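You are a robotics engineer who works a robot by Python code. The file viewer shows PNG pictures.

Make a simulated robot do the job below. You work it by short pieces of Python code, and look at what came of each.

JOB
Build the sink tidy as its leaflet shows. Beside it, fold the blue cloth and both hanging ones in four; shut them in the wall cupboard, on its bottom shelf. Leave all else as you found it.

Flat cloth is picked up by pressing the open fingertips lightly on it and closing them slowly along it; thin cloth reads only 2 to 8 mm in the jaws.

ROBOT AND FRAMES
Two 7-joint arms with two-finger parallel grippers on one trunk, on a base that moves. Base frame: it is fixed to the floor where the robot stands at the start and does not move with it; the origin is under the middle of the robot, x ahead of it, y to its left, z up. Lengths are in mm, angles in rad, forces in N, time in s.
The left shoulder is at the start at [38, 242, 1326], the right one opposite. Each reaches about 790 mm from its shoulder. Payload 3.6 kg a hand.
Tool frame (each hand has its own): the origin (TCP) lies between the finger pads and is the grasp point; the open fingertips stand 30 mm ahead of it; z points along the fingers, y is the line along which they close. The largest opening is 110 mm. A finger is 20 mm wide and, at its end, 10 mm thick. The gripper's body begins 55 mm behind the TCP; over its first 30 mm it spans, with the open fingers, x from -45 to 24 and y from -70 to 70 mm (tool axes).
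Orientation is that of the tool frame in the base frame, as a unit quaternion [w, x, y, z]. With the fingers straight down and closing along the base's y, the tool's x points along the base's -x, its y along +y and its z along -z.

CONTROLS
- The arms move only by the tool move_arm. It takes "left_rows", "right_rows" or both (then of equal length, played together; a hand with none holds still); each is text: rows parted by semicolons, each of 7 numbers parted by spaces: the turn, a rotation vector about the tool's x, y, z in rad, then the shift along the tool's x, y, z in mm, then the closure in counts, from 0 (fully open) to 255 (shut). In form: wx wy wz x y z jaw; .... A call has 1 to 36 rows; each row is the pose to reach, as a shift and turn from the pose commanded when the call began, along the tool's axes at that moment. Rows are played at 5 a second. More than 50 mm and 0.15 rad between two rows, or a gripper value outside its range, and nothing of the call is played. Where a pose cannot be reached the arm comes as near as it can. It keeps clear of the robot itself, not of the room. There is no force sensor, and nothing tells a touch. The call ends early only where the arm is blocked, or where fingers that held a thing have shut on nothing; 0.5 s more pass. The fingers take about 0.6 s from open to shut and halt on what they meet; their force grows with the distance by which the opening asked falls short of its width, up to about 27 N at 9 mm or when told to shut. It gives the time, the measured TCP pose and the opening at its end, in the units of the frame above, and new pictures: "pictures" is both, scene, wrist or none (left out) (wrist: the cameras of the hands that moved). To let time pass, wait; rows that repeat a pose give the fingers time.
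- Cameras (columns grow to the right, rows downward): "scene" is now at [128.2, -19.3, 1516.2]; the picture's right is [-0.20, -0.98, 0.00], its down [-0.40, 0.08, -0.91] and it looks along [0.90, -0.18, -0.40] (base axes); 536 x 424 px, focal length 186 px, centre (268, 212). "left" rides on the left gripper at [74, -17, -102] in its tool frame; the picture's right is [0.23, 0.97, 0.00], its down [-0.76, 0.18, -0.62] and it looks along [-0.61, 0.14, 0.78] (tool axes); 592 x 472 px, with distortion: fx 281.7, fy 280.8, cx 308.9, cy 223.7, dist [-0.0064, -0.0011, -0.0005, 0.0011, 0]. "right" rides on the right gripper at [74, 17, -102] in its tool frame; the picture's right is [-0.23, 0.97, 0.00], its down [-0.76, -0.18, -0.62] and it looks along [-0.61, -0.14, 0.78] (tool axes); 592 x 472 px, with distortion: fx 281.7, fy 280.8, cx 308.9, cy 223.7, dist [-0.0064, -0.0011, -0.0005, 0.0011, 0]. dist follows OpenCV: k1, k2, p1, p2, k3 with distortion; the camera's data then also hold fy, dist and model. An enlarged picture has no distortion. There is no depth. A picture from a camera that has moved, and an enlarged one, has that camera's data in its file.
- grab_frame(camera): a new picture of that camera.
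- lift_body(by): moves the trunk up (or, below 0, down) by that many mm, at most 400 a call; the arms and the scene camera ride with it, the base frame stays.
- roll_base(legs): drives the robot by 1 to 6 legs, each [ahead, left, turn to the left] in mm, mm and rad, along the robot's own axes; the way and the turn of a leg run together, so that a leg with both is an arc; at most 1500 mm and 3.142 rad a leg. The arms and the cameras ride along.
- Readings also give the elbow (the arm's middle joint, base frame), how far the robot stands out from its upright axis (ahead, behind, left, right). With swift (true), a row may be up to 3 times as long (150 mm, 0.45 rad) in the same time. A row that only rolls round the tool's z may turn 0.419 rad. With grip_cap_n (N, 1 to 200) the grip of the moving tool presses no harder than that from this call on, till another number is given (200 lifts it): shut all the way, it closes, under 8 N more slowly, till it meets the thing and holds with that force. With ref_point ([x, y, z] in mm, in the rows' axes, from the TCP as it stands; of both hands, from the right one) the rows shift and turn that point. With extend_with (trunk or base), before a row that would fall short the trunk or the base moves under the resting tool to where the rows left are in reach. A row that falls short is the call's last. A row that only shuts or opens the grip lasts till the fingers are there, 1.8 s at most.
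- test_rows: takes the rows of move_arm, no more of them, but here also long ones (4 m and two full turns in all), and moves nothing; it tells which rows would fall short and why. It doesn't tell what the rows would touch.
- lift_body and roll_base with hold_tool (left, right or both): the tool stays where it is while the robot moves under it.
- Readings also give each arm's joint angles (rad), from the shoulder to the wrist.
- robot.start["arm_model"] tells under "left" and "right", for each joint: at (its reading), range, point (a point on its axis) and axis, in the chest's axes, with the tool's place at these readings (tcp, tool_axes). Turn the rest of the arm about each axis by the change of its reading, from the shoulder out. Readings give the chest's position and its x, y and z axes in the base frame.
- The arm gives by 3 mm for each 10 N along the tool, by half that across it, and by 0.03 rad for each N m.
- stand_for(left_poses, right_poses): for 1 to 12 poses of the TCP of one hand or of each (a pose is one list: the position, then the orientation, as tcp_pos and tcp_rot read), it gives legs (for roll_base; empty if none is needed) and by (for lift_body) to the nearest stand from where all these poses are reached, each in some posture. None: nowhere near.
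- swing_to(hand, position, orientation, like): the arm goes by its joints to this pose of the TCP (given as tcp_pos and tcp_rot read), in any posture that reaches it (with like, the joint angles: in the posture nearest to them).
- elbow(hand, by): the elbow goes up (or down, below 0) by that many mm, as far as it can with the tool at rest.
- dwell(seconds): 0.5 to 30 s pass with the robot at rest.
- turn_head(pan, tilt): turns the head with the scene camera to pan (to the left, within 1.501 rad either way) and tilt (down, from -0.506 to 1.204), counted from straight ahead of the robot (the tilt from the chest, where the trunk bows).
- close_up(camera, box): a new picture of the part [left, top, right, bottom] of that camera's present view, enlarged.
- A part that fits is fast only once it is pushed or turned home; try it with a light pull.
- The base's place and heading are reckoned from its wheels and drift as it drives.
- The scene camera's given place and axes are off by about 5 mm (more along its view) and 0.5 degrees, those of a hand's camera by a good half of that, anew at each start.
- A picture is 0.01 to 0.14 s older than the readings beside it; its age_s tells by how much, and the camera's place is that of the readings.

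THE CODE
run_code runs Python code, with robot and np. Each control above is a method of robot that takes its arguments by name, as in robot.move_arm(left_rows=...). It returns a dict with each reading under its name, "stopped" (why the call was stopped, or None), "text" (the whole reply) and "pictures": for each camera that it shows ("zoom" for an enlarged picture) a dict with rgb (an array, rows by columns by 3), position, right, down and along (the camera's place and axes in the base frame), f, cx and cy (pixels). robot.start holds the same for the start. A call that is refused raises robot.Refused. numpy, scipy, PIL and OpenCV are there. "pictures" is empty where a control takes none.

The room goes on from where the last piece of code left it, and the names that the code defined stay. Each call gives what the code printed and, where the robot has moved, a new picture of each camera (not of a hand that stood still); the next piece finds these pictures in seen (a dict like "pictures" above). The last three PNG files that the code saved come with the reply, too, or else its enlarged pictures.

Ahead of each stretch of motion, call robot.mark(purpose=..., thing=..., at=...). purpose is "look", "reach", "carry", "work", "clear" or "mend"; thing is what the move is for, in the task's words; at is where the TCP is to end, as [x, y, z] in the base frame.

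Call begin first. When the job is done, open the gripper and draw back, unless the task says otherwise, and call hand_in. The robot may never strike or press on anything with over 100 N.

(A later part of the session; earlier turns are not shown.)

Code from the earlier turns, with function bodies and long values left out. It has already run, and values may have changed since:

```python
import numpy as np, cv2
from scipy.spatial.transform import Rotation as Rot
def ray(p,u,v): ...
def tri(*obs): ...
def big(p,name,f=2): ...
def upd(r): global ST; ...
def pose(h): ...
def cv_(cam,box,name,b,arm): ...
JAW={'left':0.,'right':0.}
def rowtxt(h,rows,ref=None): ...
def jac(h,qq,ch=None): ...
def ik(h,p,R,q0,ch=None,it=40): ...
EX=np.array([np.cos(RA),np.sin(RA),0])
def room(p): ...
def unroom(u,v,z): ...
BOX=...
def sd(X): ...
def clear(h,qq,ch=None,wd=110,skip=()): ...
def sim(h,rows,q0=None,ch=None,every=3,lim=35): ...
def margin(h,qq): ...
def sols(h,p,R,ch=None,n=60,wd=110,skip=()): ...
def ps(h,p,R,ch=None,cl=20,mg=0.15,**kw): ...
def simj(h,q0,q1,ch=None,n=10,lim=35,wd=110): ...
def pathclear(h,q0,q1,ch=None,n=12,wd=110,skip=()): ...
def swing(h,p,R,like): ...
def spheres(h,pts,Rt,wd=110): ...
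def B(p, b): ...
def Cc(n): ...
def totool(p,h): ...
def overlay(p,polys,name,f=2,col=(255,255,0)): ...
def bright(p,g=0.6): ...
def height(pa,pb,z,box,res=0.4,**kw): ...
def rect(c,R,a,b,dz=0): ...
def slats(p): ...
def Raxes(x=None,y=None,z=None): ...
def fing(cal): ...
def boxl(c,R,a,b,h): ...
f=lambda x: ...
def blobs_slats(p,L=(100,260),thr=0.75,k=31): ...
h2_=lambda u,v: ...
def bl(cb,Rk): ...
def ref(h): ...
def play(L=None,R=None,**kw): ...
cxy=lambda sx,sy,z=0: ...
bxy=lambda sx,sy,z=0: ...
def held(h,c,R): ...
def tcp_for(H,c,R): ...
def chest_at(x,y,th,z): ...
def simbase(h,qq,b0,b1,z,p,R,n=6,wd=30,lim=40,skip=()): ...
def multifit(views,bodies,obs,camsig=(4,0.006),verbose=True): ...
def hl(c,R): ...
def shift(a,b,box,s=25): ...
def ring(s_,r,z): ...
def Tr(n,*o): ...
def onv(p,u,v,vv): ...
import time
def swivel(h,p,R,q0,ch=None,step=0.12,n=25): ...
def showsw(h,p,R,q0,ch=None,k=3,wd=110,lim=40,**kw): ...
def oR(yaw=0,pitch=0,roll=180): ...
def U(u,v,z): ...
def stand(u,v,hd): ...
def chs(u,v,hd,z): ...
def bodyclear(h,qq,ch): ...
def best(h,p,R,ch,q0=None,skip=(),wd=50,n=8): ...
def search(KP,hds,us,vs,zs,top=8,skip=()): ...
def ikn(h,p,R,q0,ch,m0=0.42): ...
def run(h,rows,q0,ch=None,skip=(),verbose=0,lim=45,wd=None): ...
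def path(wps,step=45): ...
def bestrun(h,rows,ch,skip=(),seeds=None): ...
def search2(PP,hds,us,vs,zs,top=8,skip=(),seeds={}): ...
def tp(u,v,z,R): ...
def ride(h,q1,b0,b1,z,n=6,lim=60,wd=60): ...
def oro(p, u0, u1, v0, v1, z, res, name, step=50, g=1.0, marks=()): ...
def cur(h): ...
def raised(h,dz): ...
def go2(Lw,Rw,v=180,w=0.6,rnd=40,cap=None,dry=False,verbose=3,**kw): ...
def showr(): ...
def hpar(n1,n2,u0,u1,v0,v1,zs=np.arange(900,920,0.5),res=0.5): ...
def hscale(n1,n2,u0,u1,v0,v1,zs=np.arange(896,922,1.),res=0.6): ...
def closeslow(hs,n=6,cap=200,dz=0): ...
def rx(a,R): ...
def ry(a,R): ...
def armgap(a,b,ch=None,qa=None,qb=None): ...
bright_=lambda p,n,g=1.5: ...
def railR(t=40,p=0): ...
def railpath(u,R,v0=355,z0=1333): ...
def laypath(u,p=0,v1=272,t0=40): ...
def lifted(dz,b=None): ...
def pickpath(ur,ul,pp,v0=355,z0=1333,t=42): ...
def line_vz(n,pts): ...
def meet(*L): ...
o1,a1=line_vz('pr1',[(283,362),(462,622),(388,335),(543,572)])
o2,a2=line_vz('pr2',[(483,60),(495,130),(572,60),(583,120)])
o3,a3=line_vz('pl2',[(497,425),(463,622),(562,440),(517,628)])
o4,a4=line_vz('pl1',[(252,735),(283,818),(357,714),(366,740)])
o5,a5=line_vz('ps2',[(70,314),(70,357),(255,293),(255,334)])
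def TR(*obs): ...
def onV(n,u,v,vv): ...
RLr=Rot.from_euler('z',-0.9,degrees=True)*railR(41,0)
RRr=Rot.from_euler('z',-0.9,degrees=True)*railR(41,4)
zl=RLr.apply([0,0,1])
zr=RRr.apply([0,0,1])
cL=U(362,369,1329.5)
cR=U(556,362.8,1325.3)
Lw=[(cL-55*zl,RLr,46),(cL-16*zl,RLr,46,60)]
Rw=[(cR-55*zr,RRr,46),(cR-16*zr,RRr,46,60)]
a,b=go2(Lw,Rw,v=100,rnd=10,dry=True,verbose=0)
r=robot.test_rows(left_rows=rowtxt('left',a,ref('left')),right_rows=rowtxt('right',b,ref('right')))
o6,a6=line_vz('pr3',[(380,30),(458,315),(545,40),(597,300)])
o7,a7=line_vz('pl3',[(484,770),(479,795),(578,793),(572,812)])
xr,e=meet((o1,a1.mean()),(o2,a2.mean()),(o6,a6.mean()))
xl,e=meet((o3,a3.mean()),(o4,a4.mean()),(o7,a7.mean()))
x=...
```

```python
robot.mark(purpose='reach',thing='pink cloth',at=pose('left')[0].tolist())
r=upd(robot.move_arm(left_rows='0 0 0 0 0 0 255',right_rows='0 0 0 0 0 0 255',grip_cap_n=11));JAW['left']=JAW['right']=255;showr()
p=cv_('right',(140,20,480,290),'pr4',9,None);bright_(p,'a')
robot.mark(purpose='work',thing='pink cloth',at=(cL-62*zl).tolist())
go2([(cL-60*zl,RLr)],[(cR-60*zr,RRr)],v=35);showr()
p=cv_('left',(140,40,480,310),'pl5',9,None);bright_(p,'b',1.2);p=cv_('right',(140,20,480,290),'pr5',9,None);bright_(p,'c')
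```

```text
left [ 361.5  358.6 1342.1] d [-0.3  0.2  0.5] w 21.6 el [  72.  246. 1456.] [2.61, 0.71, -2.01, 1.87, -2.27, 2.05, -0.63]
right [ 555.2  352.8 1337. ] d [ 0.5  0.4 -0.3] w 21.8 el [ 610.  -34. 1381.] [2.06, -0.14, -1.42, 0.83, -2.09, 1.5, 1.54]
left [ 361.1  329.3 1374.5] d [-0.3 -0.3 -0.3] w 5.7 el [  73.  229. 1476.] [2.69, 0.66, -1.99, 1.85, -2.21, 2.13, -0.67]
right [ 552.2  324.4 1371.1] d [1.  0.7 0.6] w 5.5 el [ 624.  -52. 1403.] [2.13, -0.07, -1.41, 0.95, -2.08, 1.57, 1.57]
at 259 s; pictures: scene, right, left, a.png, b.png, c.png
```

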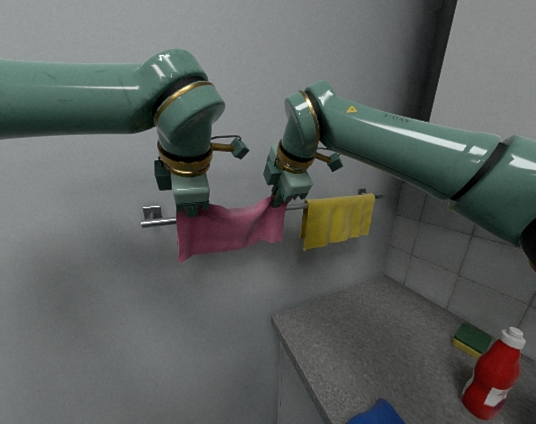

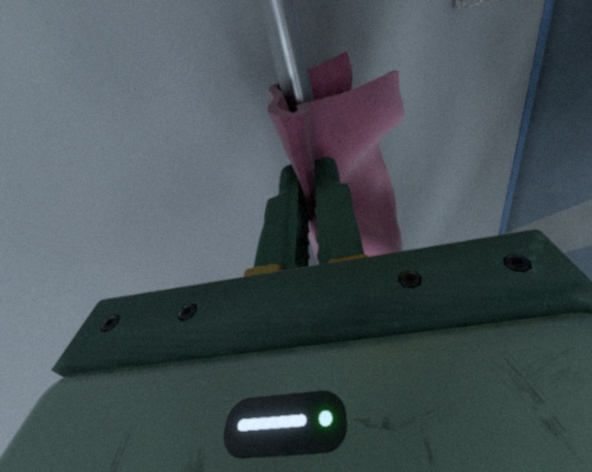

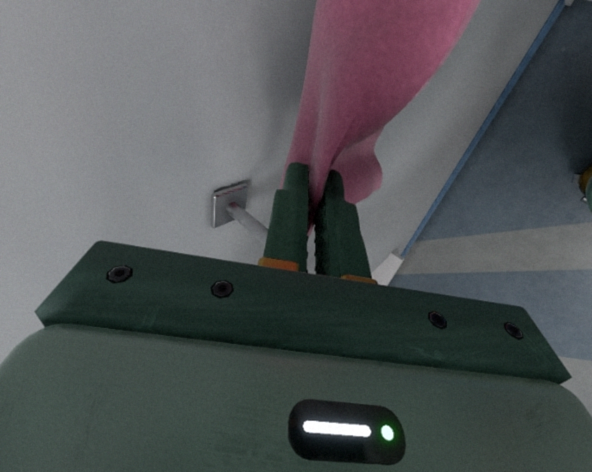

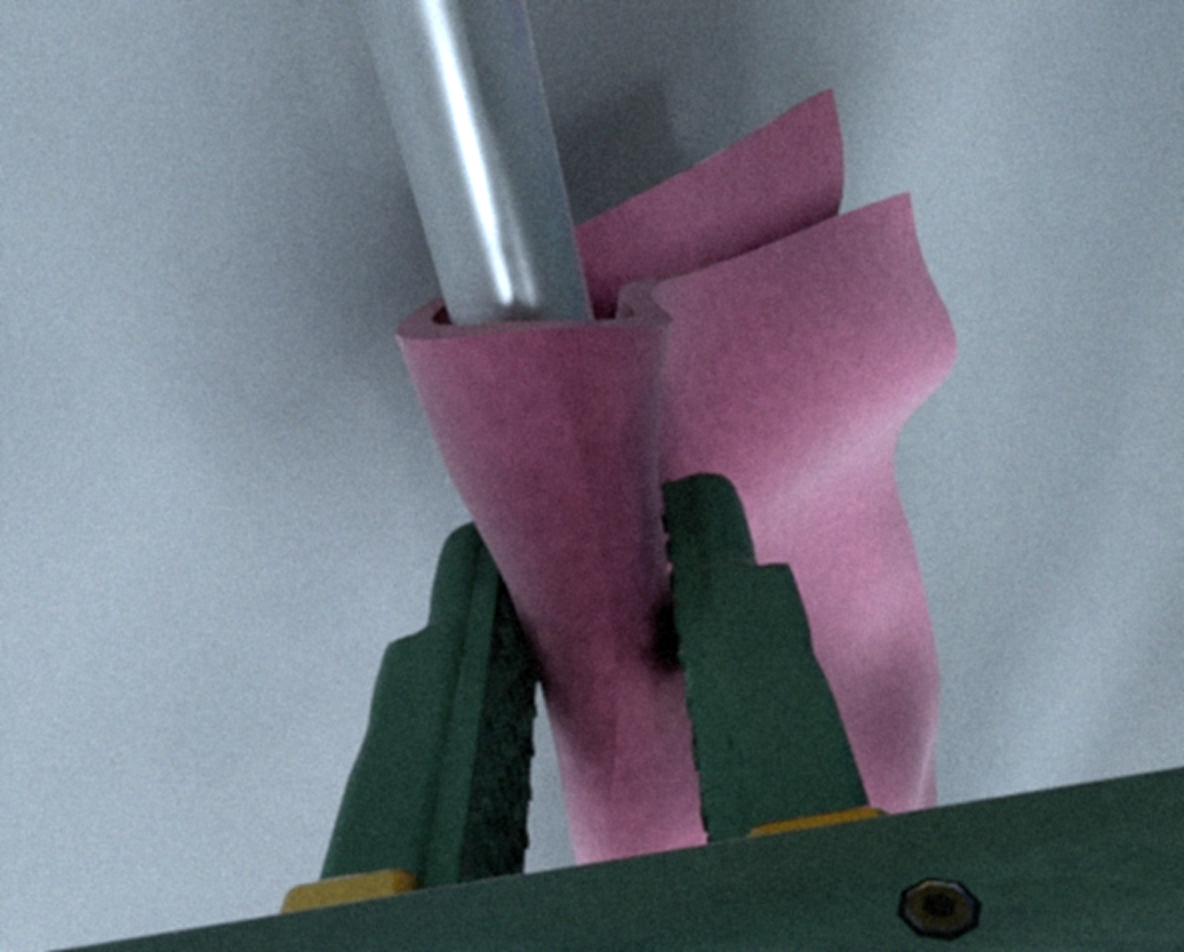

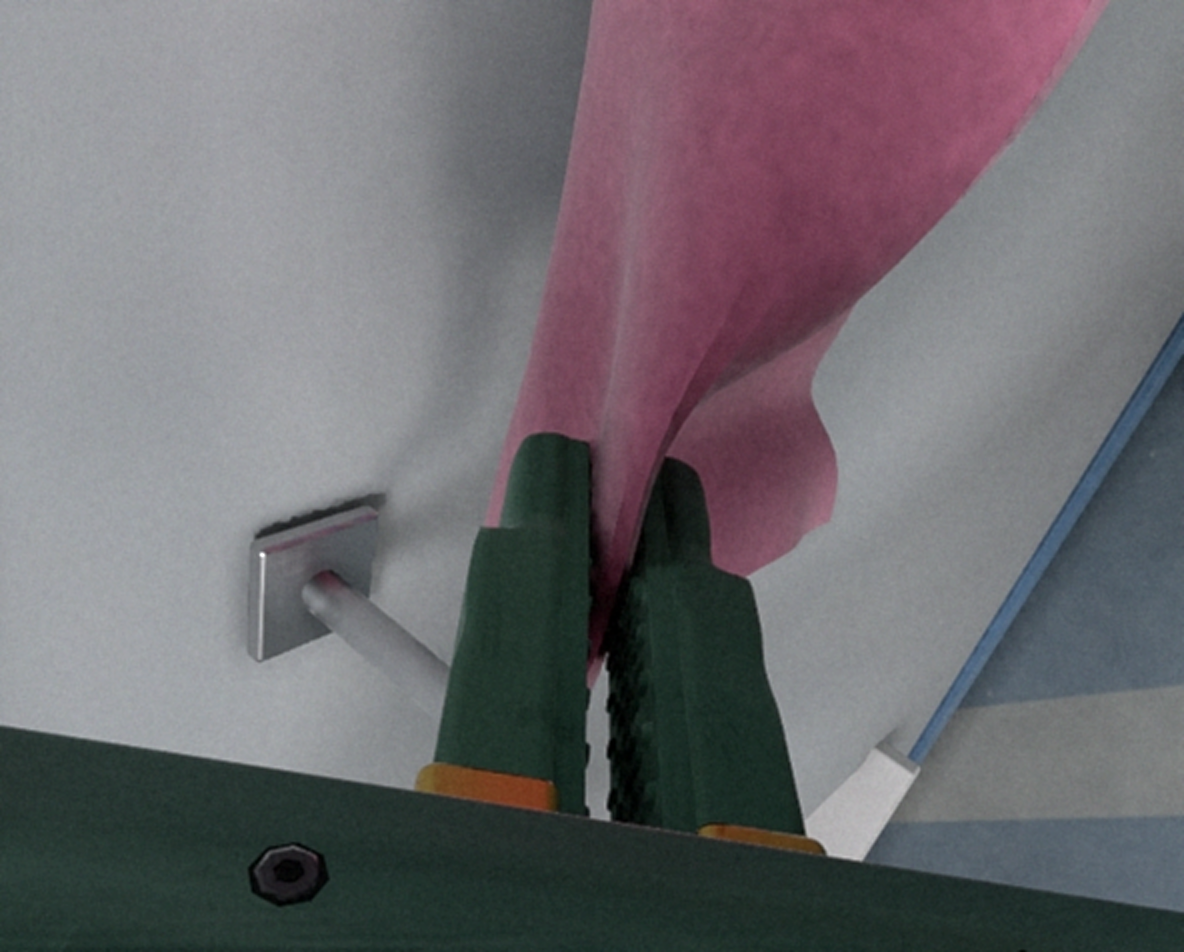

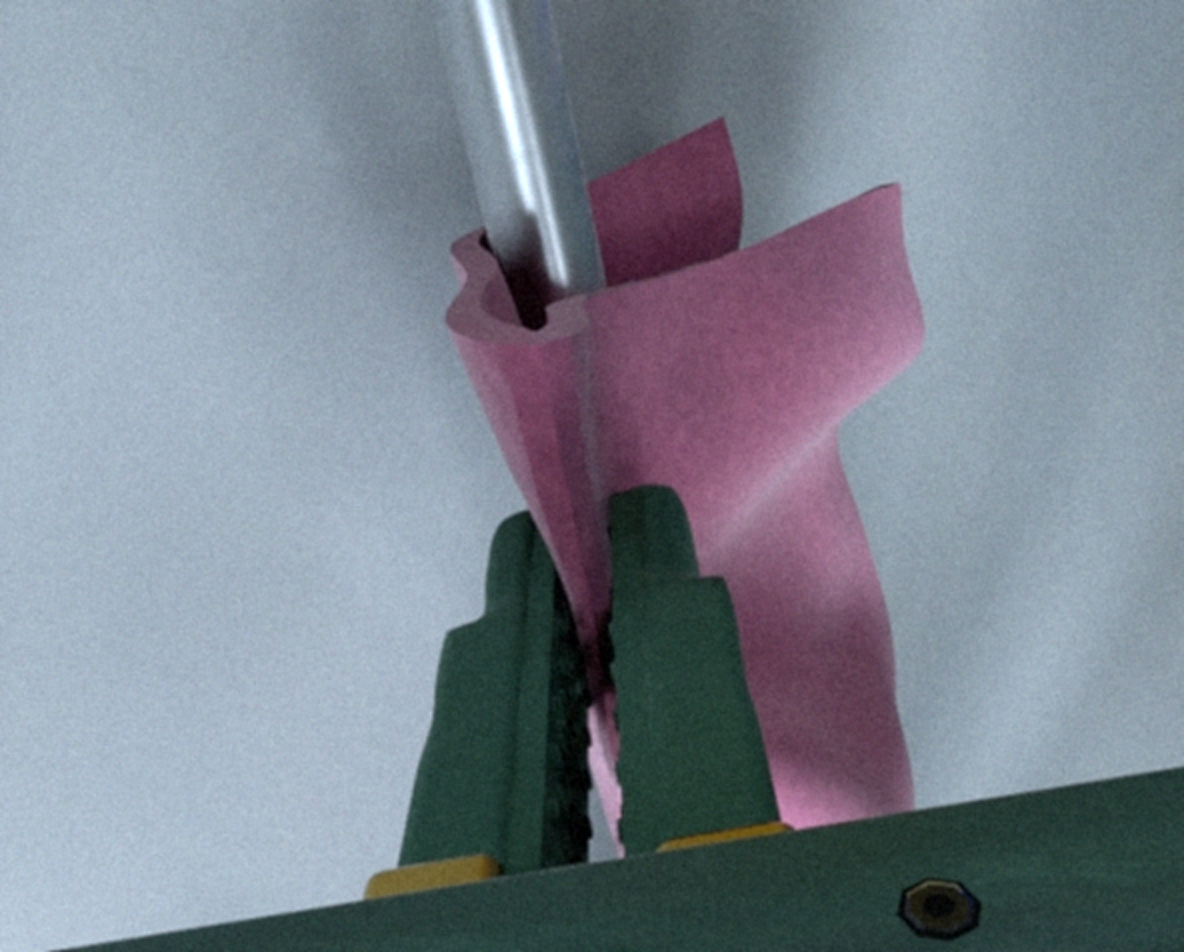

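```python
Rl=RLr;Rr_=Rot.from_euler('z',-0.9,degrees=True)*railR(41,7)
print(room(pose('left')[0]+30*zl),room(pose('right')[0]+30*zr))
pr=[(372,305,1388,41),(400,240,1350,41),(490,245,1170,41),(583,270,1045,40)]
Lw=[tp(u,v+1.5,z+2,Rl) for u,v,z,t in pr];Rw=[tp(u+195,v-1.5,z-2,Rr_ if i>1 else RRr) for i,(u,v,z,t) in enumerate(pr)]
a,b=go2(Lw,Rw,v=150,dry=True,verbose=3);Qa,Qb=armgap(a,b)
print([round(np.linalg.norm((x[0]+30*x[1].apply([0,0,1]))-(y[0]+30*y[1].apply([0,0,1])))) for x,y in zip(a,b)])
```

```text
[ 361.5  349.  1351.9] [ 554.6  344.  1348.5]
l 0 [ 363.  324. 1379.] el [  78.  233. 1472.] [2.65, 0.66, -1.93, 1.85, -2.27, 2.2, -0.71] {'rail': (13, 'finger'), 'pink': (6, 'finger')}
l 3 [ 382.  263. 1399.] el [ 111.  227. 1481.] [2.6, 0.56, -1.73, 1.84, -2.38, 2.47, -0.77] {}
l 6 [ 416.  223. 1342.] el [ 158.  231. 1473.] [2.49, 0.44, -1.7, 1.95, -2.34, 2.42, -0.48] {}
l 9 [ 456.  225. 1263.] el [ 207.  250. 1434.] [2.3, 0.35, -1.74, 1.97, -2.43, 2.32, -0.27] {}
l 12 [ 497.  229. 1186.] el [ 255.  248. 1402.] [2.17, 0.23, -1.87, 1.89, -2.43, 2.12, -0.06] {}
l 15 [ 548.  243. 1116.] el [ 303.  236. 1362.] [2.04, 0.08, -1.99, 1.68, -2.43, 1.93, 0.03] {}
l 18 [ 583.  252. 1070.] el [ 332.  223. 1326.] [1.92, -0.02, -2.05, 1.48, -2.44, 1.83, 0.04] {}
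(6, 'pink:finger', 0)
r 0 [ 553.  319. 1375.] el [ 627.  -60. 1413.] [2.17, -0.04, -1.47, 0.98, -1.99, 1.53, 1.59] {'rail': (14, 'finger'), 'pink': (8, 'finger')}
r 3 [ 575.  259. 1394.] el [ 672. -111. 1436.] [2.26, 0.17, -1.51, 1.27, -1.91, 1.54, 1.67] {}
r 6 [ 609.  220. 1337.] el [ 726. -151. 1407.] [2.18, 0.39, -1.54, 1.59, -1.98, 1.46, 1.81] {}
r 9 [ 648.  222. 1258.] el [ 753. -159. 1364.] [2.04, 0.48, -1.61, 1.7, -2.1, 1.34, 1.89] {}
r 12 [ 689.  227. 1181.] el [ 770. -166. 1320.] [1.89, 0.54, -1.67, 1.7, -2.21, 1.2, 1.93] {}
r 15 [ 740.  240. 1111.] el [ 776. -166. 1276.] [1.74, 0.55, -1.7, 1.55, -2.21, 1.03, 1.85] {}
r 18 [ 774.  249. 1065.] el [ 774. -160. 1248.] [1.64, 0.54, -1.7, 1.4, -2.17, 0.91, 1.76] {}
(8, 'pink:finger', 0)
[36, 37, 38, 39, 38, 38, 37, 35, 34, 33, 31, 30, 29, 29, 29, 29, 29, 29, 29] (29, 'cam', 'wrist')
[192, 194, 195, 195, 195, 195, 195, 195, 195, 195, 195, 195, 195, 195, 195, 195, 195, 195, 195]
at 259 s; pictures: none, as the robot has not moved
```

```python
robot.mark(purpose='carry',thing='pink cloth',at=U(583,252,1070).tolist())
play(L=a,R=b,grip_cap_n=200);showr()
r=upd(robot.turn_head(pan=-0.1,tilt=0.6));big(r['pictures']['scene'],'a')
BOX.pop('pink')
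```

```text
left [ 583.3  252.1 1069.5] d [ 0.6  0.2 -0.1] w 5.5 el [ 331.  225. 1323.] [1.91, -0.02, -2.03, 1.48, -2.48, 1.85, 0.03]
right [ 773.   248.8 1064.9] d [-1.  -0.1 -0.6] w 5.3 el [ 772. -163. 1219.] [1.51, 0.54, -1.5, 1.4, -2.31, 1.04, 1.66]
at 265 s; pictures: scene, right, left, a.png
```

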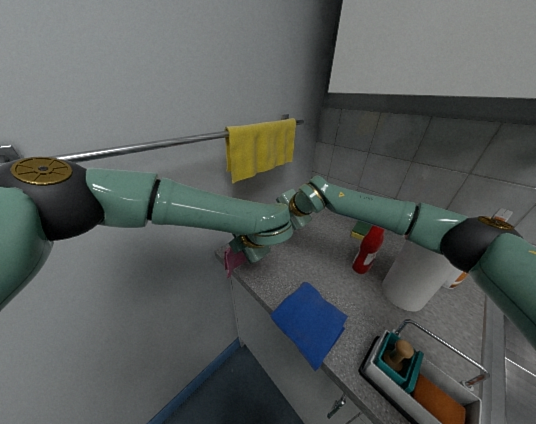

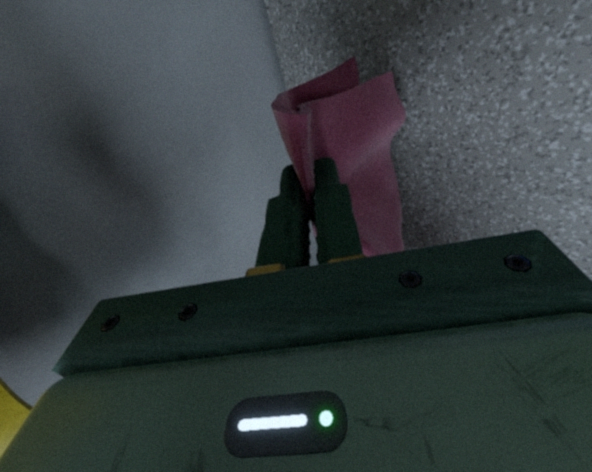

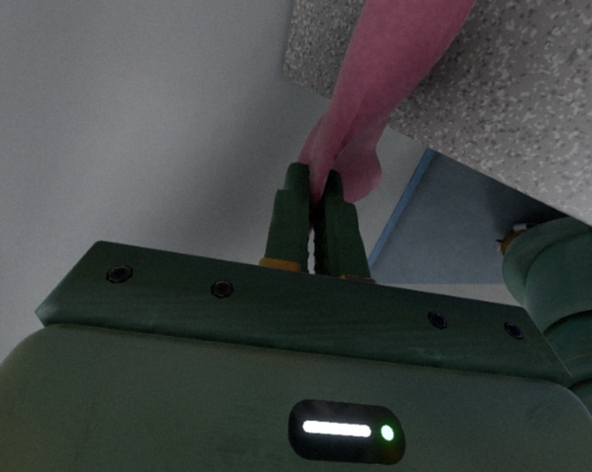

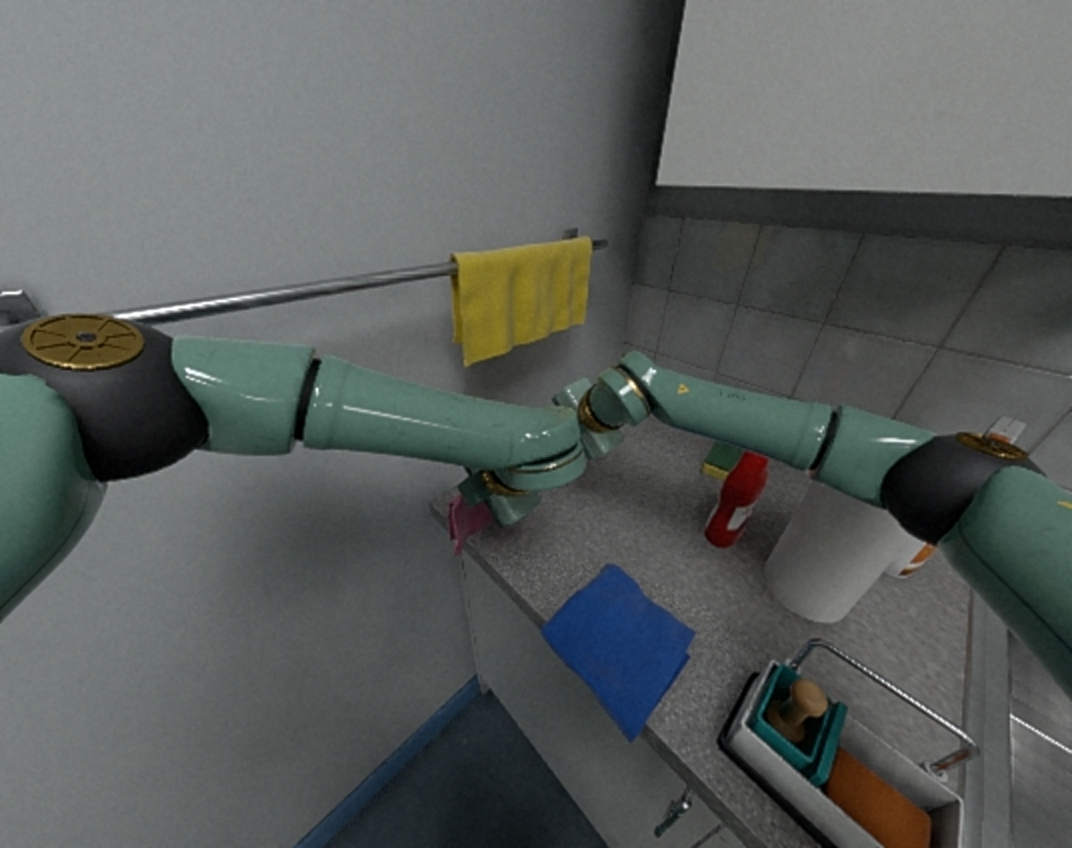

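```python
p=cv_('scene',(200,220,440,410),'p6',9,None);im=oro(Cc('p6'),500,960,-200,450,910,0.6,'a',g=1.5)
Rz9=Rot.from_euler('z',-0.9,degrees=True)
pr=[(262,1015,40),(228,985,37),(190,950,34),(163,928,32),(152,922,32)]
Lw=[tp(585+(v-270)*0.016,v+1.5,z+1,Rz9*railR(t,0)) for v,z,t in pr];Rw=[tp(780+(v-270)*0.016,v-1.5,z-2,Rz9*railR(t,10)) for v,z,t in pr]
a,b=go2(Lw,Rw,v=100,rnd=15,dry=True,verbose=3)
for dz in(30,50): print(dz,run('right',b,raised('right',dz))[0])
```

```text
l 0 [ 583.  251. 1065.] el [ 333.  223. 1323.] [1.91, -0.03, -2.05, 1.48, -2.45, 1.83, 0.05] {}
l 3 [ 584.  225. 1022.] el [ 345.  218. 1294.] [1.82, -0.06, -2.05, 1.46, -2.48, 1.81, 0.12] {}
l 6 [584. 183. 983.] el [ 357.  206. 1266.] [1.73, -0.12, -2.04, 1.46, -2.49, 1.81, 0.19] {}
l 9 [583. 142. 951.] el [ 369.  190. 1241.] [1.64, -0.18, -2.04, 1.44, -2.5, 1.81, 0.26] {'lim': (33, '')}
l 10 [583. 138. 948.] el [ 371.  188. 1239.] [1.64, -0.19, -2.05, 1.44, -2.51, 1.81, 0.27] {'lim': (32, '')}
(32, 'lim:', 10)
r 0 [ 774.  248. 1061.] el [ 772. -163. 1217.] [1.5, 0.54, -1.5, 1.4, -2.32, 1.03, 1.67] {}
r 3 [ 774.  222. 1018.] el [ 776. -178. 1202.] [1.45, 0.58, -1.55, 1.48, -2.44, 1.04, 1.77] {'roll': (36, 'fore')}
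r 6 [773. 180. 980.] el [ 786. -204. 1202.] [1.45, 0.67, -1.67, 1.59, -2.45, 1.0, 1.85] {'roll': (29, 'fore')}
r 9 [773. 139. 947.] el [ 793. -219. 1222.] [1.55, 0.72, -1.91, 1.68, -2.45, 0.88, 2.03] {'counter': (43, 'body'), 'roll': (26, 'fore'), 'bsh': (40, 'cam'), 'bA': (33, 'cam')}
r 10 [773. 135. 945.] el [ 794. -219. 1229.] [1.58, 0.72, -1.97, 1.69, -2.45, 0.85, 2.07] {'counter': (41, 'body'), 'roll': (28, 'fore'), 'bsh': (38, 'cam'), 'bA': (30, 'cam')}
(26, 'roll:fore', 7)
30 (26, 'roll:fore', 8)
50 (29, 'roll:fore', 10)
at 265 s; pictures: a.png
```

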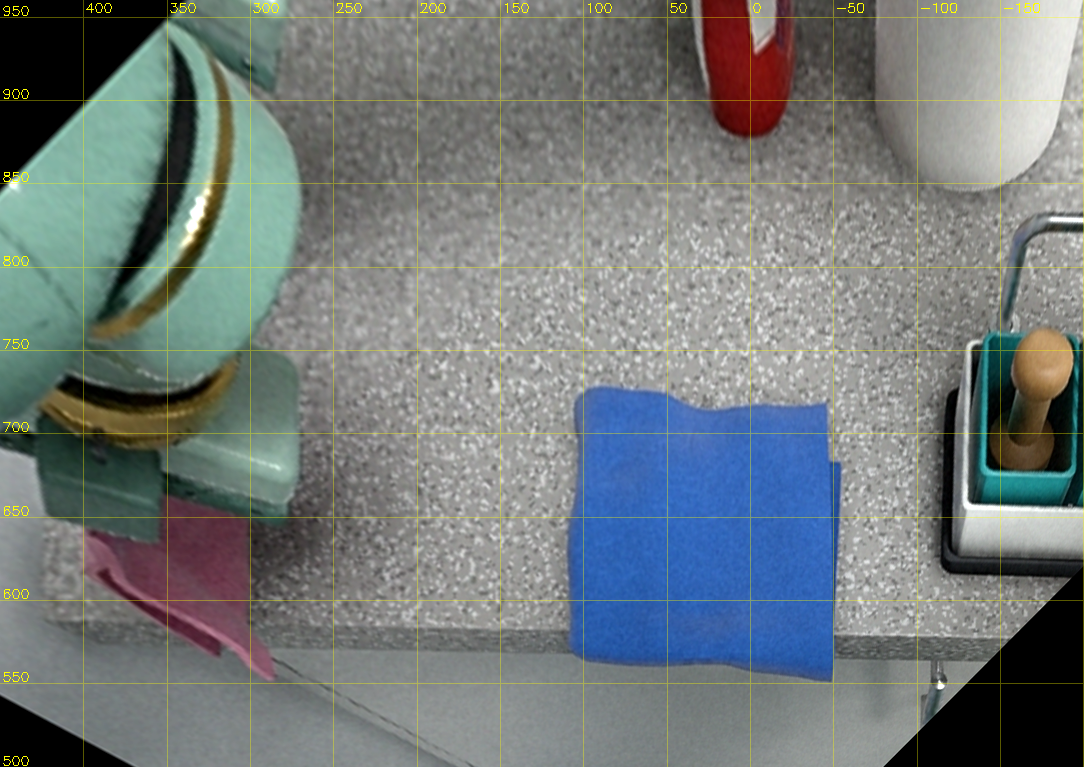

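```python
pr=[(262,1015,40),(228,985,37),(190,950,34),(163,928,32),(152,922,32)]
Lw=[tp(589+(v-270)*0.016,v+1.5,z+1,Rz9*railR(t,0)) for v,z,t in pr];Rw=[tp(783+(v-270)*0.016,v-1.5,z-2,Rz9*railR(t,10)) for v,z,t in pr]
robot.mark(purpose='work',thing='pink cloth',at=U(587,138,948).tolist())
go2(Lw,Rw,v=100,rnd=15);showr()
p=cv_('left',(60,0,480,310),'pl7',9,None);bright_(p,'a',1.2);p=cv_('right',(60,0,480,310),'pr7',9,None);bright_(p,'b')
```

```text
left [587.5 137.6 948.4] d [ 0.7 -0.  -0. ] w 5.5 el [ 371.  186. 1234.] [1.62, -0.2, -2.03, 1.42, -2.54, 1.83, 0.24]
right [774.1 134.3 944.4] d [-1.6 -0.5 -0.7] w 5.3 el [ 790. -238. 1181.] [1.35, 0.77, -1.63, 1.69, -2.54, 1.03, 1.84]
at 267 s; pictures: scene, right, left, a.png, b.png
```

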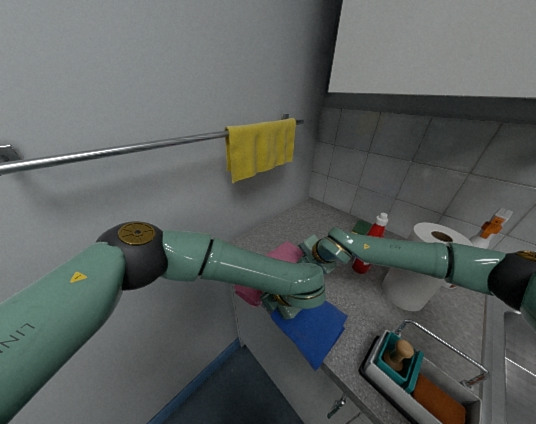

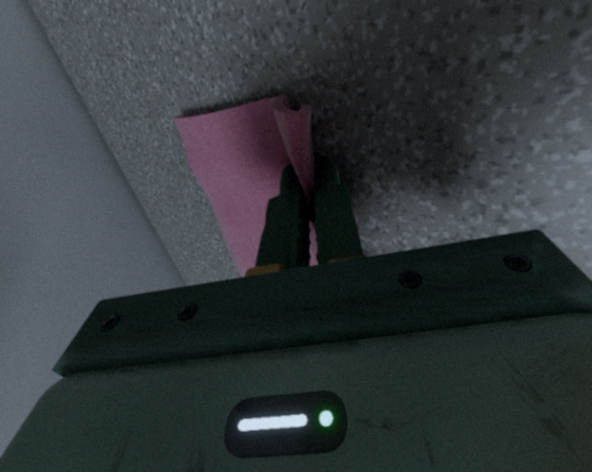

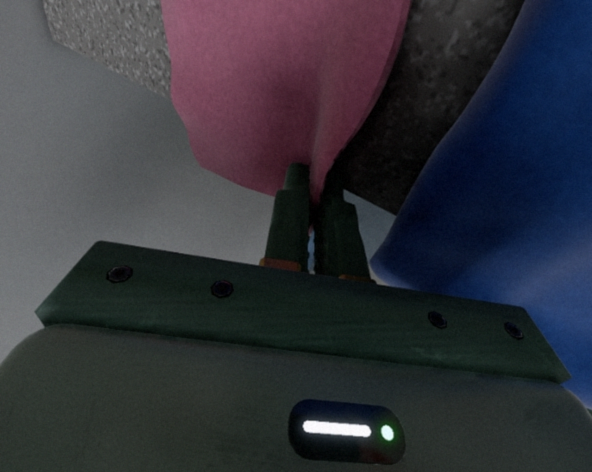

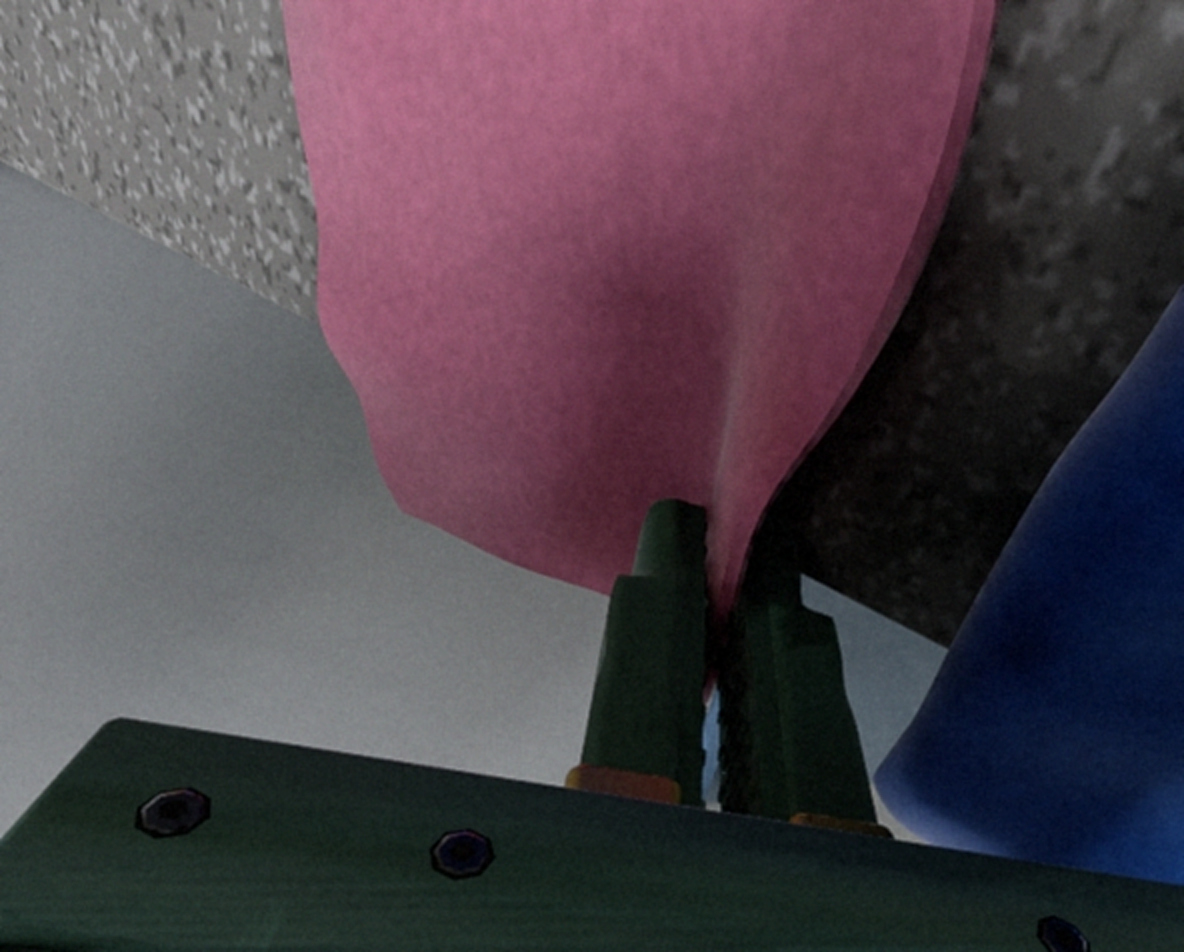

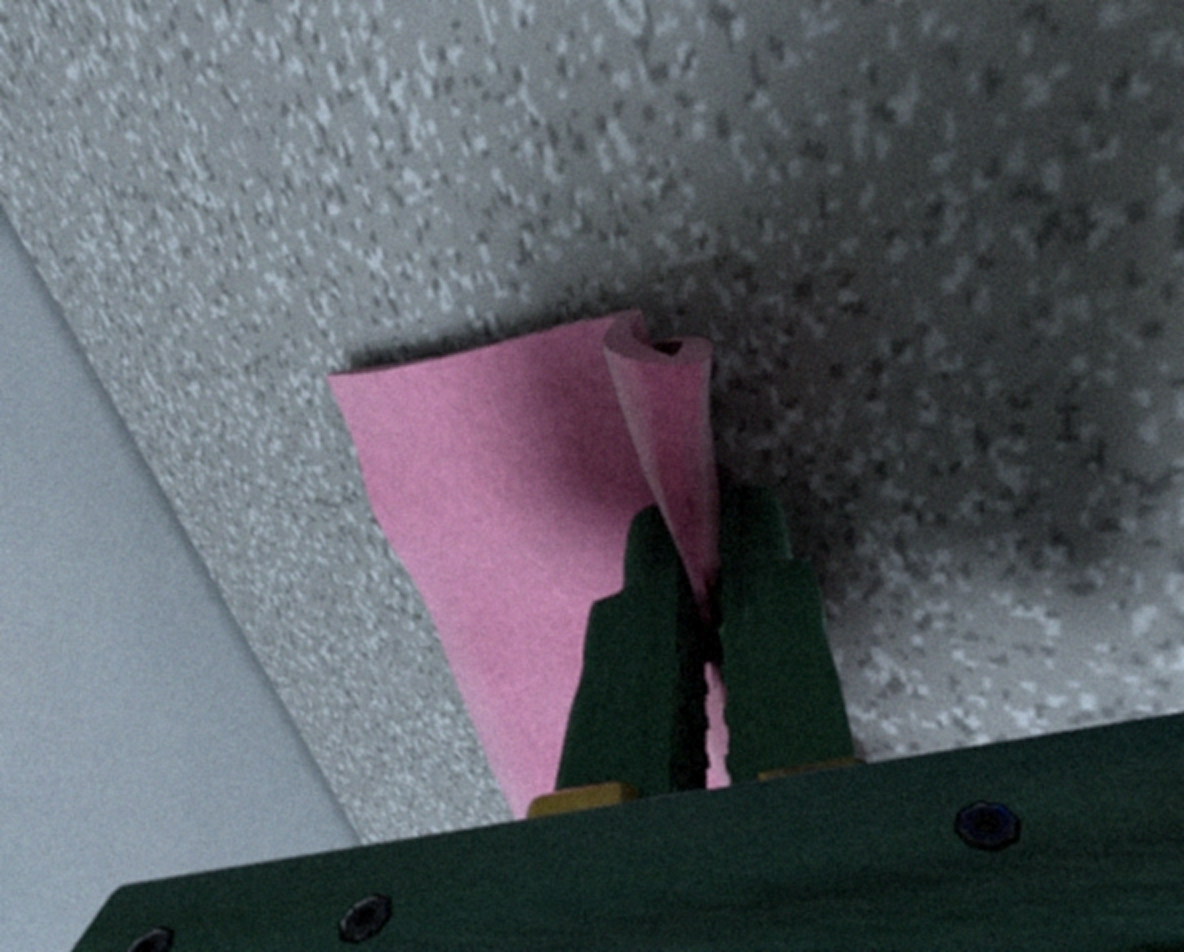

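```python
Lw=[tp(587,151,930,Rz9*railR(32,0))+(26,40),tp(587,128,965,Rz9*railR(28,0))+(40,),tp(540,150,1060,railR(20,0))+(46,)]
Rw=[tp(781,148,927,Rz9*railR(32,10))+(26,40),tp(778,128,965,Rz9*railR(26,10))+(40,),tp(735,160,1020,rx(15,oR(20,6)))+(56,)]
a,b=go2(Lw,Rw,v=130,rnd=10,dry=True,verbose=3);Qa,Qb=armgap(a,b)
```

```text
l 0 [587. 137. 950.] el [ 372.  186. 1238.] [1.64, -0.2, -2.04, 1.42, -2.51, 1.82, 0.25] {'lim': (30, '')}
l 3 [ 583.  116. 1000.] el [ 365.  197. 1262.] [1.7, -0.15, -1.9, 1.52, -2.47, 1.92, 0.19] {'lim': (39, '')}
l 6 [ 550.  134. 1066.] el [ 325.  238. 1295.] [1.8, 0.03, -1.75, 1.71, -2.4, 2.01, 0.1] {}
l 8 [ 540.  140. 1088.] el [ 311.  247. 1307.] [1.83, 0.09, -1.71, 1.75, -2.36, 2.03, 0.08] {'rail': (42, 'upper')}
(30, 'lim:', 0)
r 0 [776. 134. 947.] el [ 792. -235. 1193.] [1.4, 0.77, -1.71, 1.69, -2.51, 0.99, 1.89] {'counter': (42, 'body'), 'roll': (19, 'fore'), 'bsh': (36, 'cam'), 'bA': (27, 'cam')}
r 3 [772. 117. 991.] el [ 799. -236. 1239.] [1.61, 0.79, -1.82, 1.77, -2.36, 1.13, 1.81] {'roll': (43, 'fore'), 'bsh': (36, 'cam'), 'bA': (37, 'cam')}
r 6 [ 741.  143. 1035.] el [ 787. -194. 1277.] [1.76, 0.65, -1.85, 1.69, -2.12, 1.27, 1.4] {}
r 8 [ 732.  151. 1049.] el [ 781. -180. 1288.] [1.8, 0.6, -1.86, 1.65, -2.05, 1.32, 1.28] {}
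(19, 'roll:fore', 0)
[19, 19, 15, 16, 19, 20, 21, 21, 21] (15, 'cam', 'wrist')
at 267 s; pictures: none, as the robot has not moved
```

```python
Lw[-1]=tp(500,170,1060,railR(20,0))+(46,)
a,b=go2(Lw,Rw,v=130,rnd=10,dry=True,verbose=0)
robot.mark(purpose='clear',thing='pink cloth',at=U(732,151,1049).tolist())
play(L=a,R=b);showr()
p=cv_('scene',(200,70,380,210),'y1',9,None);bright_(p,'a',1.3)
p=cv_('right',(0,0,592,330),'pr8',9,None);im=oro(Cc('pr8'),500,900,60,350,915,0.5,'b',g=1.6)
```

```text
(17, 'rail:upper', 9)
(19, 'roll:fore', 0)
left [ 500.8  159.7 1087.7] d [ 0.8 -0.1 -0.5] w 44.2 el [ 275.  269. 1321.] [1.87, 0.22, -1.76, 1.91, -2.31, 1.96, 0.15]
right [ 731.   150.9 1048.2] d [-1.  -0.3 -0.3] w 56.1 el [ 784. -183. 1267.] [1.7, 0.61, -1.72, 1.65, -2.15, 1.42, 1.23]
at 270 s; pictures: scene, right, left, a.png, b.png
```

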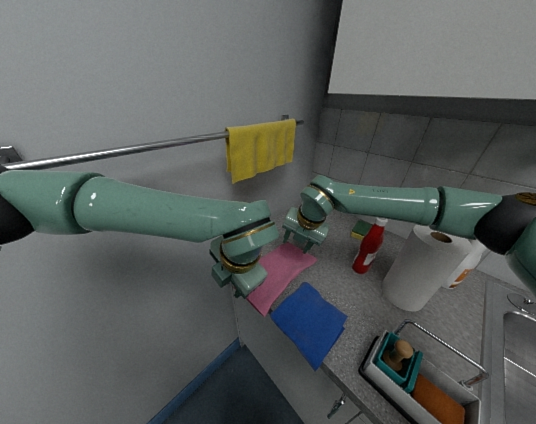

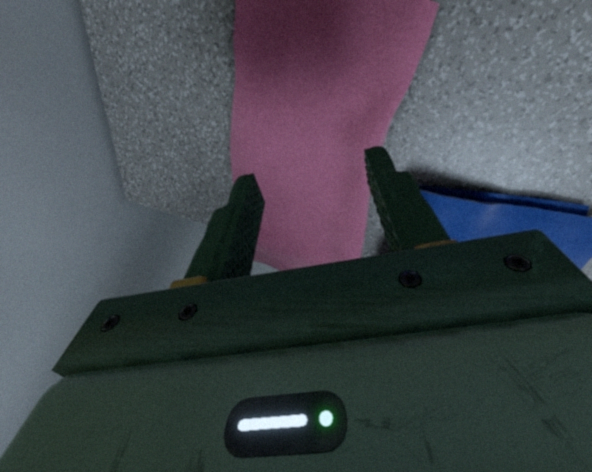

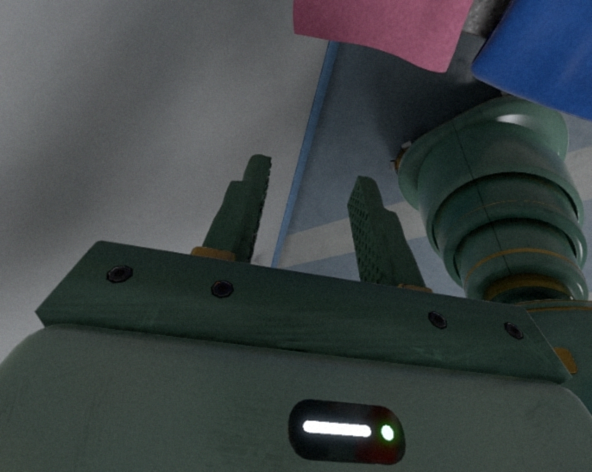

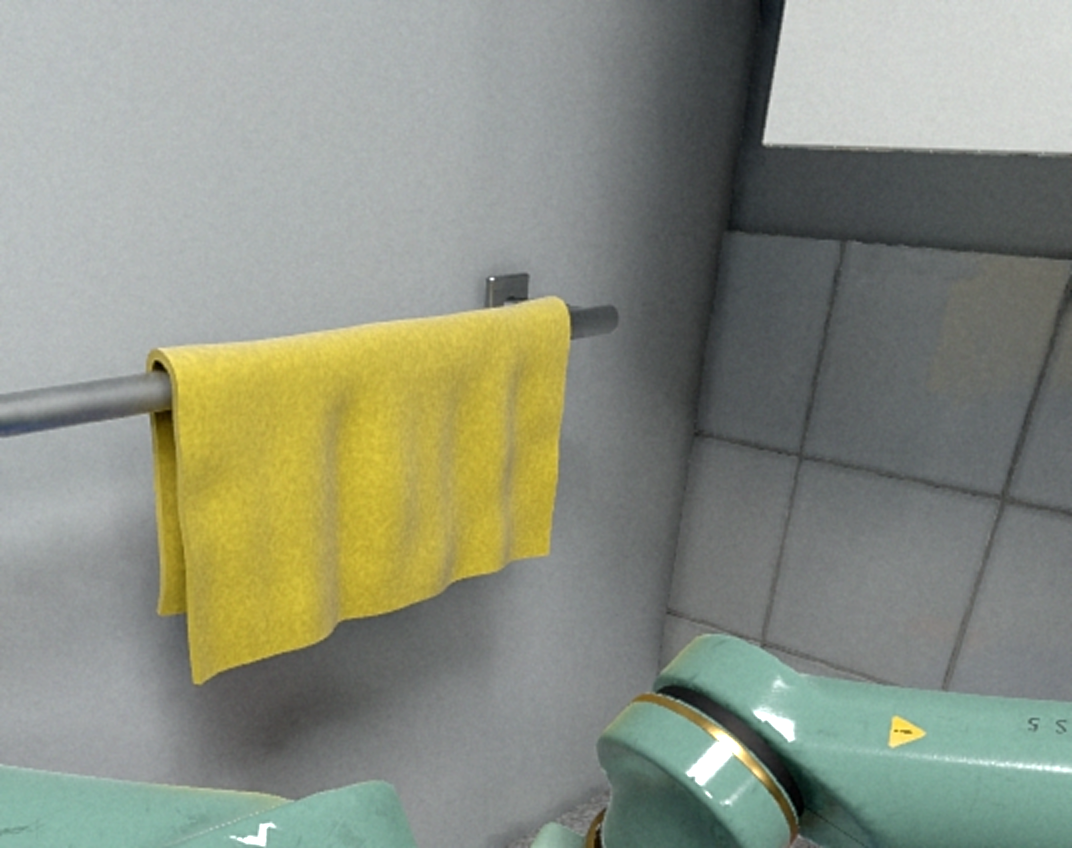

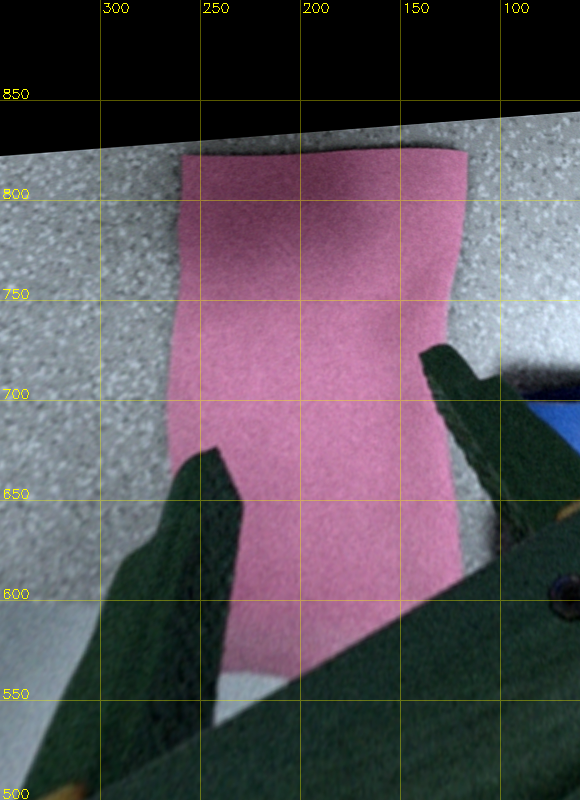

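```python
print('cupboard corner',TR(('y1',762,146),('h1',1050,107)))
print('yellow top far',onV('y1',560,298,358),'near',onV('y1',158,349,361))
print('front far',TR(('y1',549,555),('h1',981,572)),'front near',TR(('y1',197,684),('h1',588,612)),'back near',TR(('y1',160,614),('h1',549,553)))
print('rail end',TR(('y1',614,319),('h1',1014,377)))
BOX['cupboard']=([858,-285,1417],[1200,222,2200])
def ypath(ur,ul,pp,t,v0=359,z0=1326,roll=180,v1=402):
    R=rx(t,oR(0,pp,roll));zt=R.apply([0,0,1]);c=U(ur,v0,z0)
    return [(c-85*zt,R),(c-15*zt,R),(c-58*zt,R),(c-58*zt+U(-35,-45,-25),R),(c-58*zt+U(-60,-55,-150),R)]
t0=time.time()
for t,pp,uR in((55,22,875),(65,20,875),(75,15,875),(85,10,875)):
    print(t,pp);PP={'right':path(ypath(uR,0,pp,t),step=60),'left':path(ypath(uR-190,0,pp,t),step=60)}
    r1=search2(PP,(40,50,60),(290,320),(-180,-130,-80),(1200,1280),top=3,skip=('yellow','rail'))
print(time.time()-t0)
```

```text
cupboard corner (array([ 857.6,  206.9, 1417.5]), array([1.8, 1.8]))
yellow top far [ 928.8  358.  1341.3] near [ 658.7  361.  1343.4]
front far (array([ 896.2,  328. , 1205.8]), array([2.6, 2.6])) front near (array([ 645. ,  339. , 1198.9]), array([1.6, 1.6])) back near (array([ 648.3,  369.9, 1224.2]), array([1.8, 1.8]))
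rail end (array([ 961.4,  345. , 1327.5]), array([2.6, 2.6]))
55 22
65 20
(-10, 40, 290, -130, 1200, [((-10, 'cupboard:cam', 0), [1.9, 0.24, -1.0, 1.14, -2.48, 1.32, 1.44]), ((40, 'wall:finger', 2), [2.61, 0.17, -1.88, 1.57, -2.55, 2.07, -0.42])])
(-10, 40, 290, -130, 1280, [((-10, 'cupboard:cam', 0), [1.66, 0.26, -1.0, 1.22, -2.55, 1.19, 1.49]), ((40, 'wall:finger', 2), [2.51, 0.12, -2.08, 1.67, -2.45, 1.85, -0.1])])
(-10, 40, 290, -80, 1200, [((-10, 'cupboard:cam', 0), [1.88, 0.4, -1.0, 1.38, -2.46, 1.39, 1.48]), ((18, 'self:', 6), [2.66, 0.07, -1.86, 1.57, -2.51, 2.14, -0.39])])
75 15
(0, 40, 290, -130, 1200, [((0, 'cupboard:body', 0), [1.66, 0.23, -0.7, 1.28, -2.59, 1.24, 1.37]), ((38, 'self:', 6), [2.69, 0.02, -2.07, 1.57, -2.52, 2.04, -0.32])])
(0, 40, 290, -80, 1200, [((0, 'cupboard:body', 0), [1.62, 0.39, -0.7, 1.49, -2.55, 1.31, 1.41]), ((9, 'self:', 5), [2.69, -0.06, -1.99, 1.56, -2.56, 2.19, -0.37])])
(0, 40, 320, -180, 1200, [((0, 'cupboard:body', 0), [1.8, 0.17, -0.95, 1.14, -2.48, 1.06, 1.56]), ((36, 'lim:', 5), [2.71, 0.17, -2.13, 1.69, -2.54, 1.96, -0.28])])
85 10
(2, 40, 290, -130, 1200, [((2, 'roll:fore', 8), [2.04, 0.52, -1.59, 1.35, -1.93, 0.37, 1.96]), ((22, 'lim:', 8), [2.7, -0.13, -2.21, 1.54, -2.57, 2.11, -0.27])])
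(-2, 40, 320, -130, 1280, [((-2, 'tidy:upper', 8), [1.36, 0.36, -0.84, 1.44, -2.45, 0.76, 1.58]), ((10, 'lim:', 8), [2.55, -0.15, -2.31, 1.71, -2.59, 2.09, -0.02])])
(-5, 40, 290, -180, 1200, [((-5, 'reach:', 2), [1.58, 0.11, -0.6, 1.1, -2.45, 0.93, 1.25]), ((24, 'lim:', 8), [2.66, -0.05, -2.27, 1.54, -2.59, 2.0, -0.24])])
44.80201745033264
at 270 s; pictures: none, as the robot has not moved
```

```python
def ypick(ur,pp,t=55,v0=360,z0=1327,slide=0):
    R=railR(t,pp);zt=R.apply([0,0,1]);c=U(ur,v0,z0);P=[(c-85*zt,R),(c-15*zt,R)];c=c-EX*slide
    if slide: P.append((c-15*zt,R))
    return P+[(c-60*zt,R),(c-60*zt+U(0,-85,0),R),(c-60*zt+U(5,-60,-190),railR(48,pp))]
def ylay(u,pp): return [tp(u,v,z,railR(a,pp)) for v,z,a in[(398,1030,45),(365,988,40),(325,950,34),(290,922,30)]]
def fold2(u,v,lean,yaw=90,z=1040):
    R=rx(lean,oR(yaw,0));return [tp(u,v,960,R),tp(u,v,914,R),tp(u+8,v,z,R),tp(u-40,v,990,ry(-10,R)),tp(u-108,v,930,ry(-40,R))]
t0=time.time();res=[]
for hd in(42,50,58):
  for u0 in(290,320):
    for v0 in(-150,-115,-80):
      for z in(1200,1260):
        ch=chs(u0,v0,hd,z);det=[]
        for h,P in(('right',ypick(770,8)+ylay(782,8)),('left',ypick(690,5,slide=115)+ylay(587,3))):
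            b,Q=bestrun(h,path(P,step=75),ch,skip=('yellow','rail'));det.append((b,None if Q is None else np.round(Q[0],2).tolist()))
            if b[0]<-5: break
        sc=min(d[0][0] for d in det)
        if sc>=-5:
            f=[bestrun(h,path(fold2(689,338,12),step=75),ch,skip=('yellow',))[0] for h in('left','right')];res.append((sc,hd,u0,v0,z,det,f))
res.sort(key=lambda r:-r[0])
for r in res[:10]: print(r)
print(time.time()-t0)
```

```text
(6, 42, 290, -150, 1200, [((6, 'cupboard:cam', 2), [1.95, 0.06, -0.81, 1.02, -2.55, 1.68, 1.17]), ((7, 'wall:finger', 12), [2.52, -0.11, -1.93, 0.92, -2.45, 2.21, -0.8])], [(-27, 'wall:upper', 6), (-999, '', 0)])
(6, 42, 290, -150, 1260, [((6, 'cupboard:cam', 2), [1.75, 0.1, -0.83, 1.13, -2.58, 1.59, 1.23]), ((7, 'wall:finger', 12), [2.39, -0.07, -1.95, 1.05, -2.46, 2.14, -0.62])], [(-10, 'wall:upper', 7), (-999, '', 0)])
(6, 42, 290, -115, 1260, [((6, 'cupboard:cam', 2), [1.73, 0.21, -0.84, 1.32, -2.56, 1.65, 1.28]), ((7, 'wall:finger', 12), [2.41, -0.12, -1.93, 1.08, -2.46, 2.21, -0.6])], [(-99, 'reach:', 7), (-99, 'reach:', 7)])
(6, 42, 320, -150, 1200, [((6, 'cupboard:cam', 2), [2.36, 0.19, -1.65, 1.11, -1.64, 1.13, 1.53]), ((7, 'wall:finger', 12), [2.58, -0.0, -1.92, 1.13, -2.45, 2.25, -0.74])], [(-30, 'wall:upper', 6), (-999, '', 0)])
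(6, 42, 320, -150, 1260, [((6, 'cupboard:cam', 2), [1.83, 0.14, -1.0, 1.22, -2.44, 1.51, 1.4]), ((7, 'wall:finger', 12), [2.45, 0.02, -1.96, 1.25, -2.43, 2.16, -0.55])], [(-14, 'wall:upper', 6), (-999, '', 0)])
(5, 42, 290, -115, 1200, [((6, 'cupboard:cam', 2), [2.23, 0.32, -1.41, 1.21, -1.88, 1.3, 1.47]), ((5, 'wall:upper', 12), [2.61, -0.18, -2.04, 0.94, -2.25, 2.17, -0.72])], [(-65, 'wall:upper', 7), (-99, 'reach:', 7)])
(5, 42, 320, -115, 1260, [((6, 'cupboard:cam', 2), [1.74, 0.2, -0.87, 1.4, -2.59, 1.68, 1.36]), ((5, 'wall:upper', 12), [2.52, -0.05, -2.01, 1.27, -2.3, 2.13, -0.47])], [(-99, 'reach:', 7), (-99, 'reach:', 6)])
(5, 50, 320, -150, 1200, [((5, 'cupboard:upper', 4), [2.39, 0.41, -1.68, 1.31, -1.75, 1.18, 1.65]), ((7, 'wall:finger', 12), [2.52, -0.2, -1.84, 0.89, -2.46, 2.18, -0.82])], [(-9, 'wall:upper', 6), (-99, 'reach:', 7)])
(0, 50, 320, -150, 1260, [((0, 'roll:upper', 13), [1.95, 0.42, -1.23, 1.41, -2.27, 1.42, 1.6]), ((7, 'wall:finger', 12), [2.38, -0.16, -1.86, 1.04, -2.46, 2.11, -0.63])], [(8, 'wall:cam', 0), (-99, 'reach:', 7)])
(-3, 50, 320, -115, 1260, [((-3, 'roll:upper', 13), [1.95, 0.52, -1.22, 1.57, -2.26, 1.46, 1.64]), ((7, 'wall:finger', 12), [2.41, -0.19, -1.84, 1.07, -2.47, 2.18, -0.61])], [(-99, 'reach:', 7), (-99, 'reach:', 7)])
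14.256504535675049
at 270 s; pictures: none, as the robot has not moved
```

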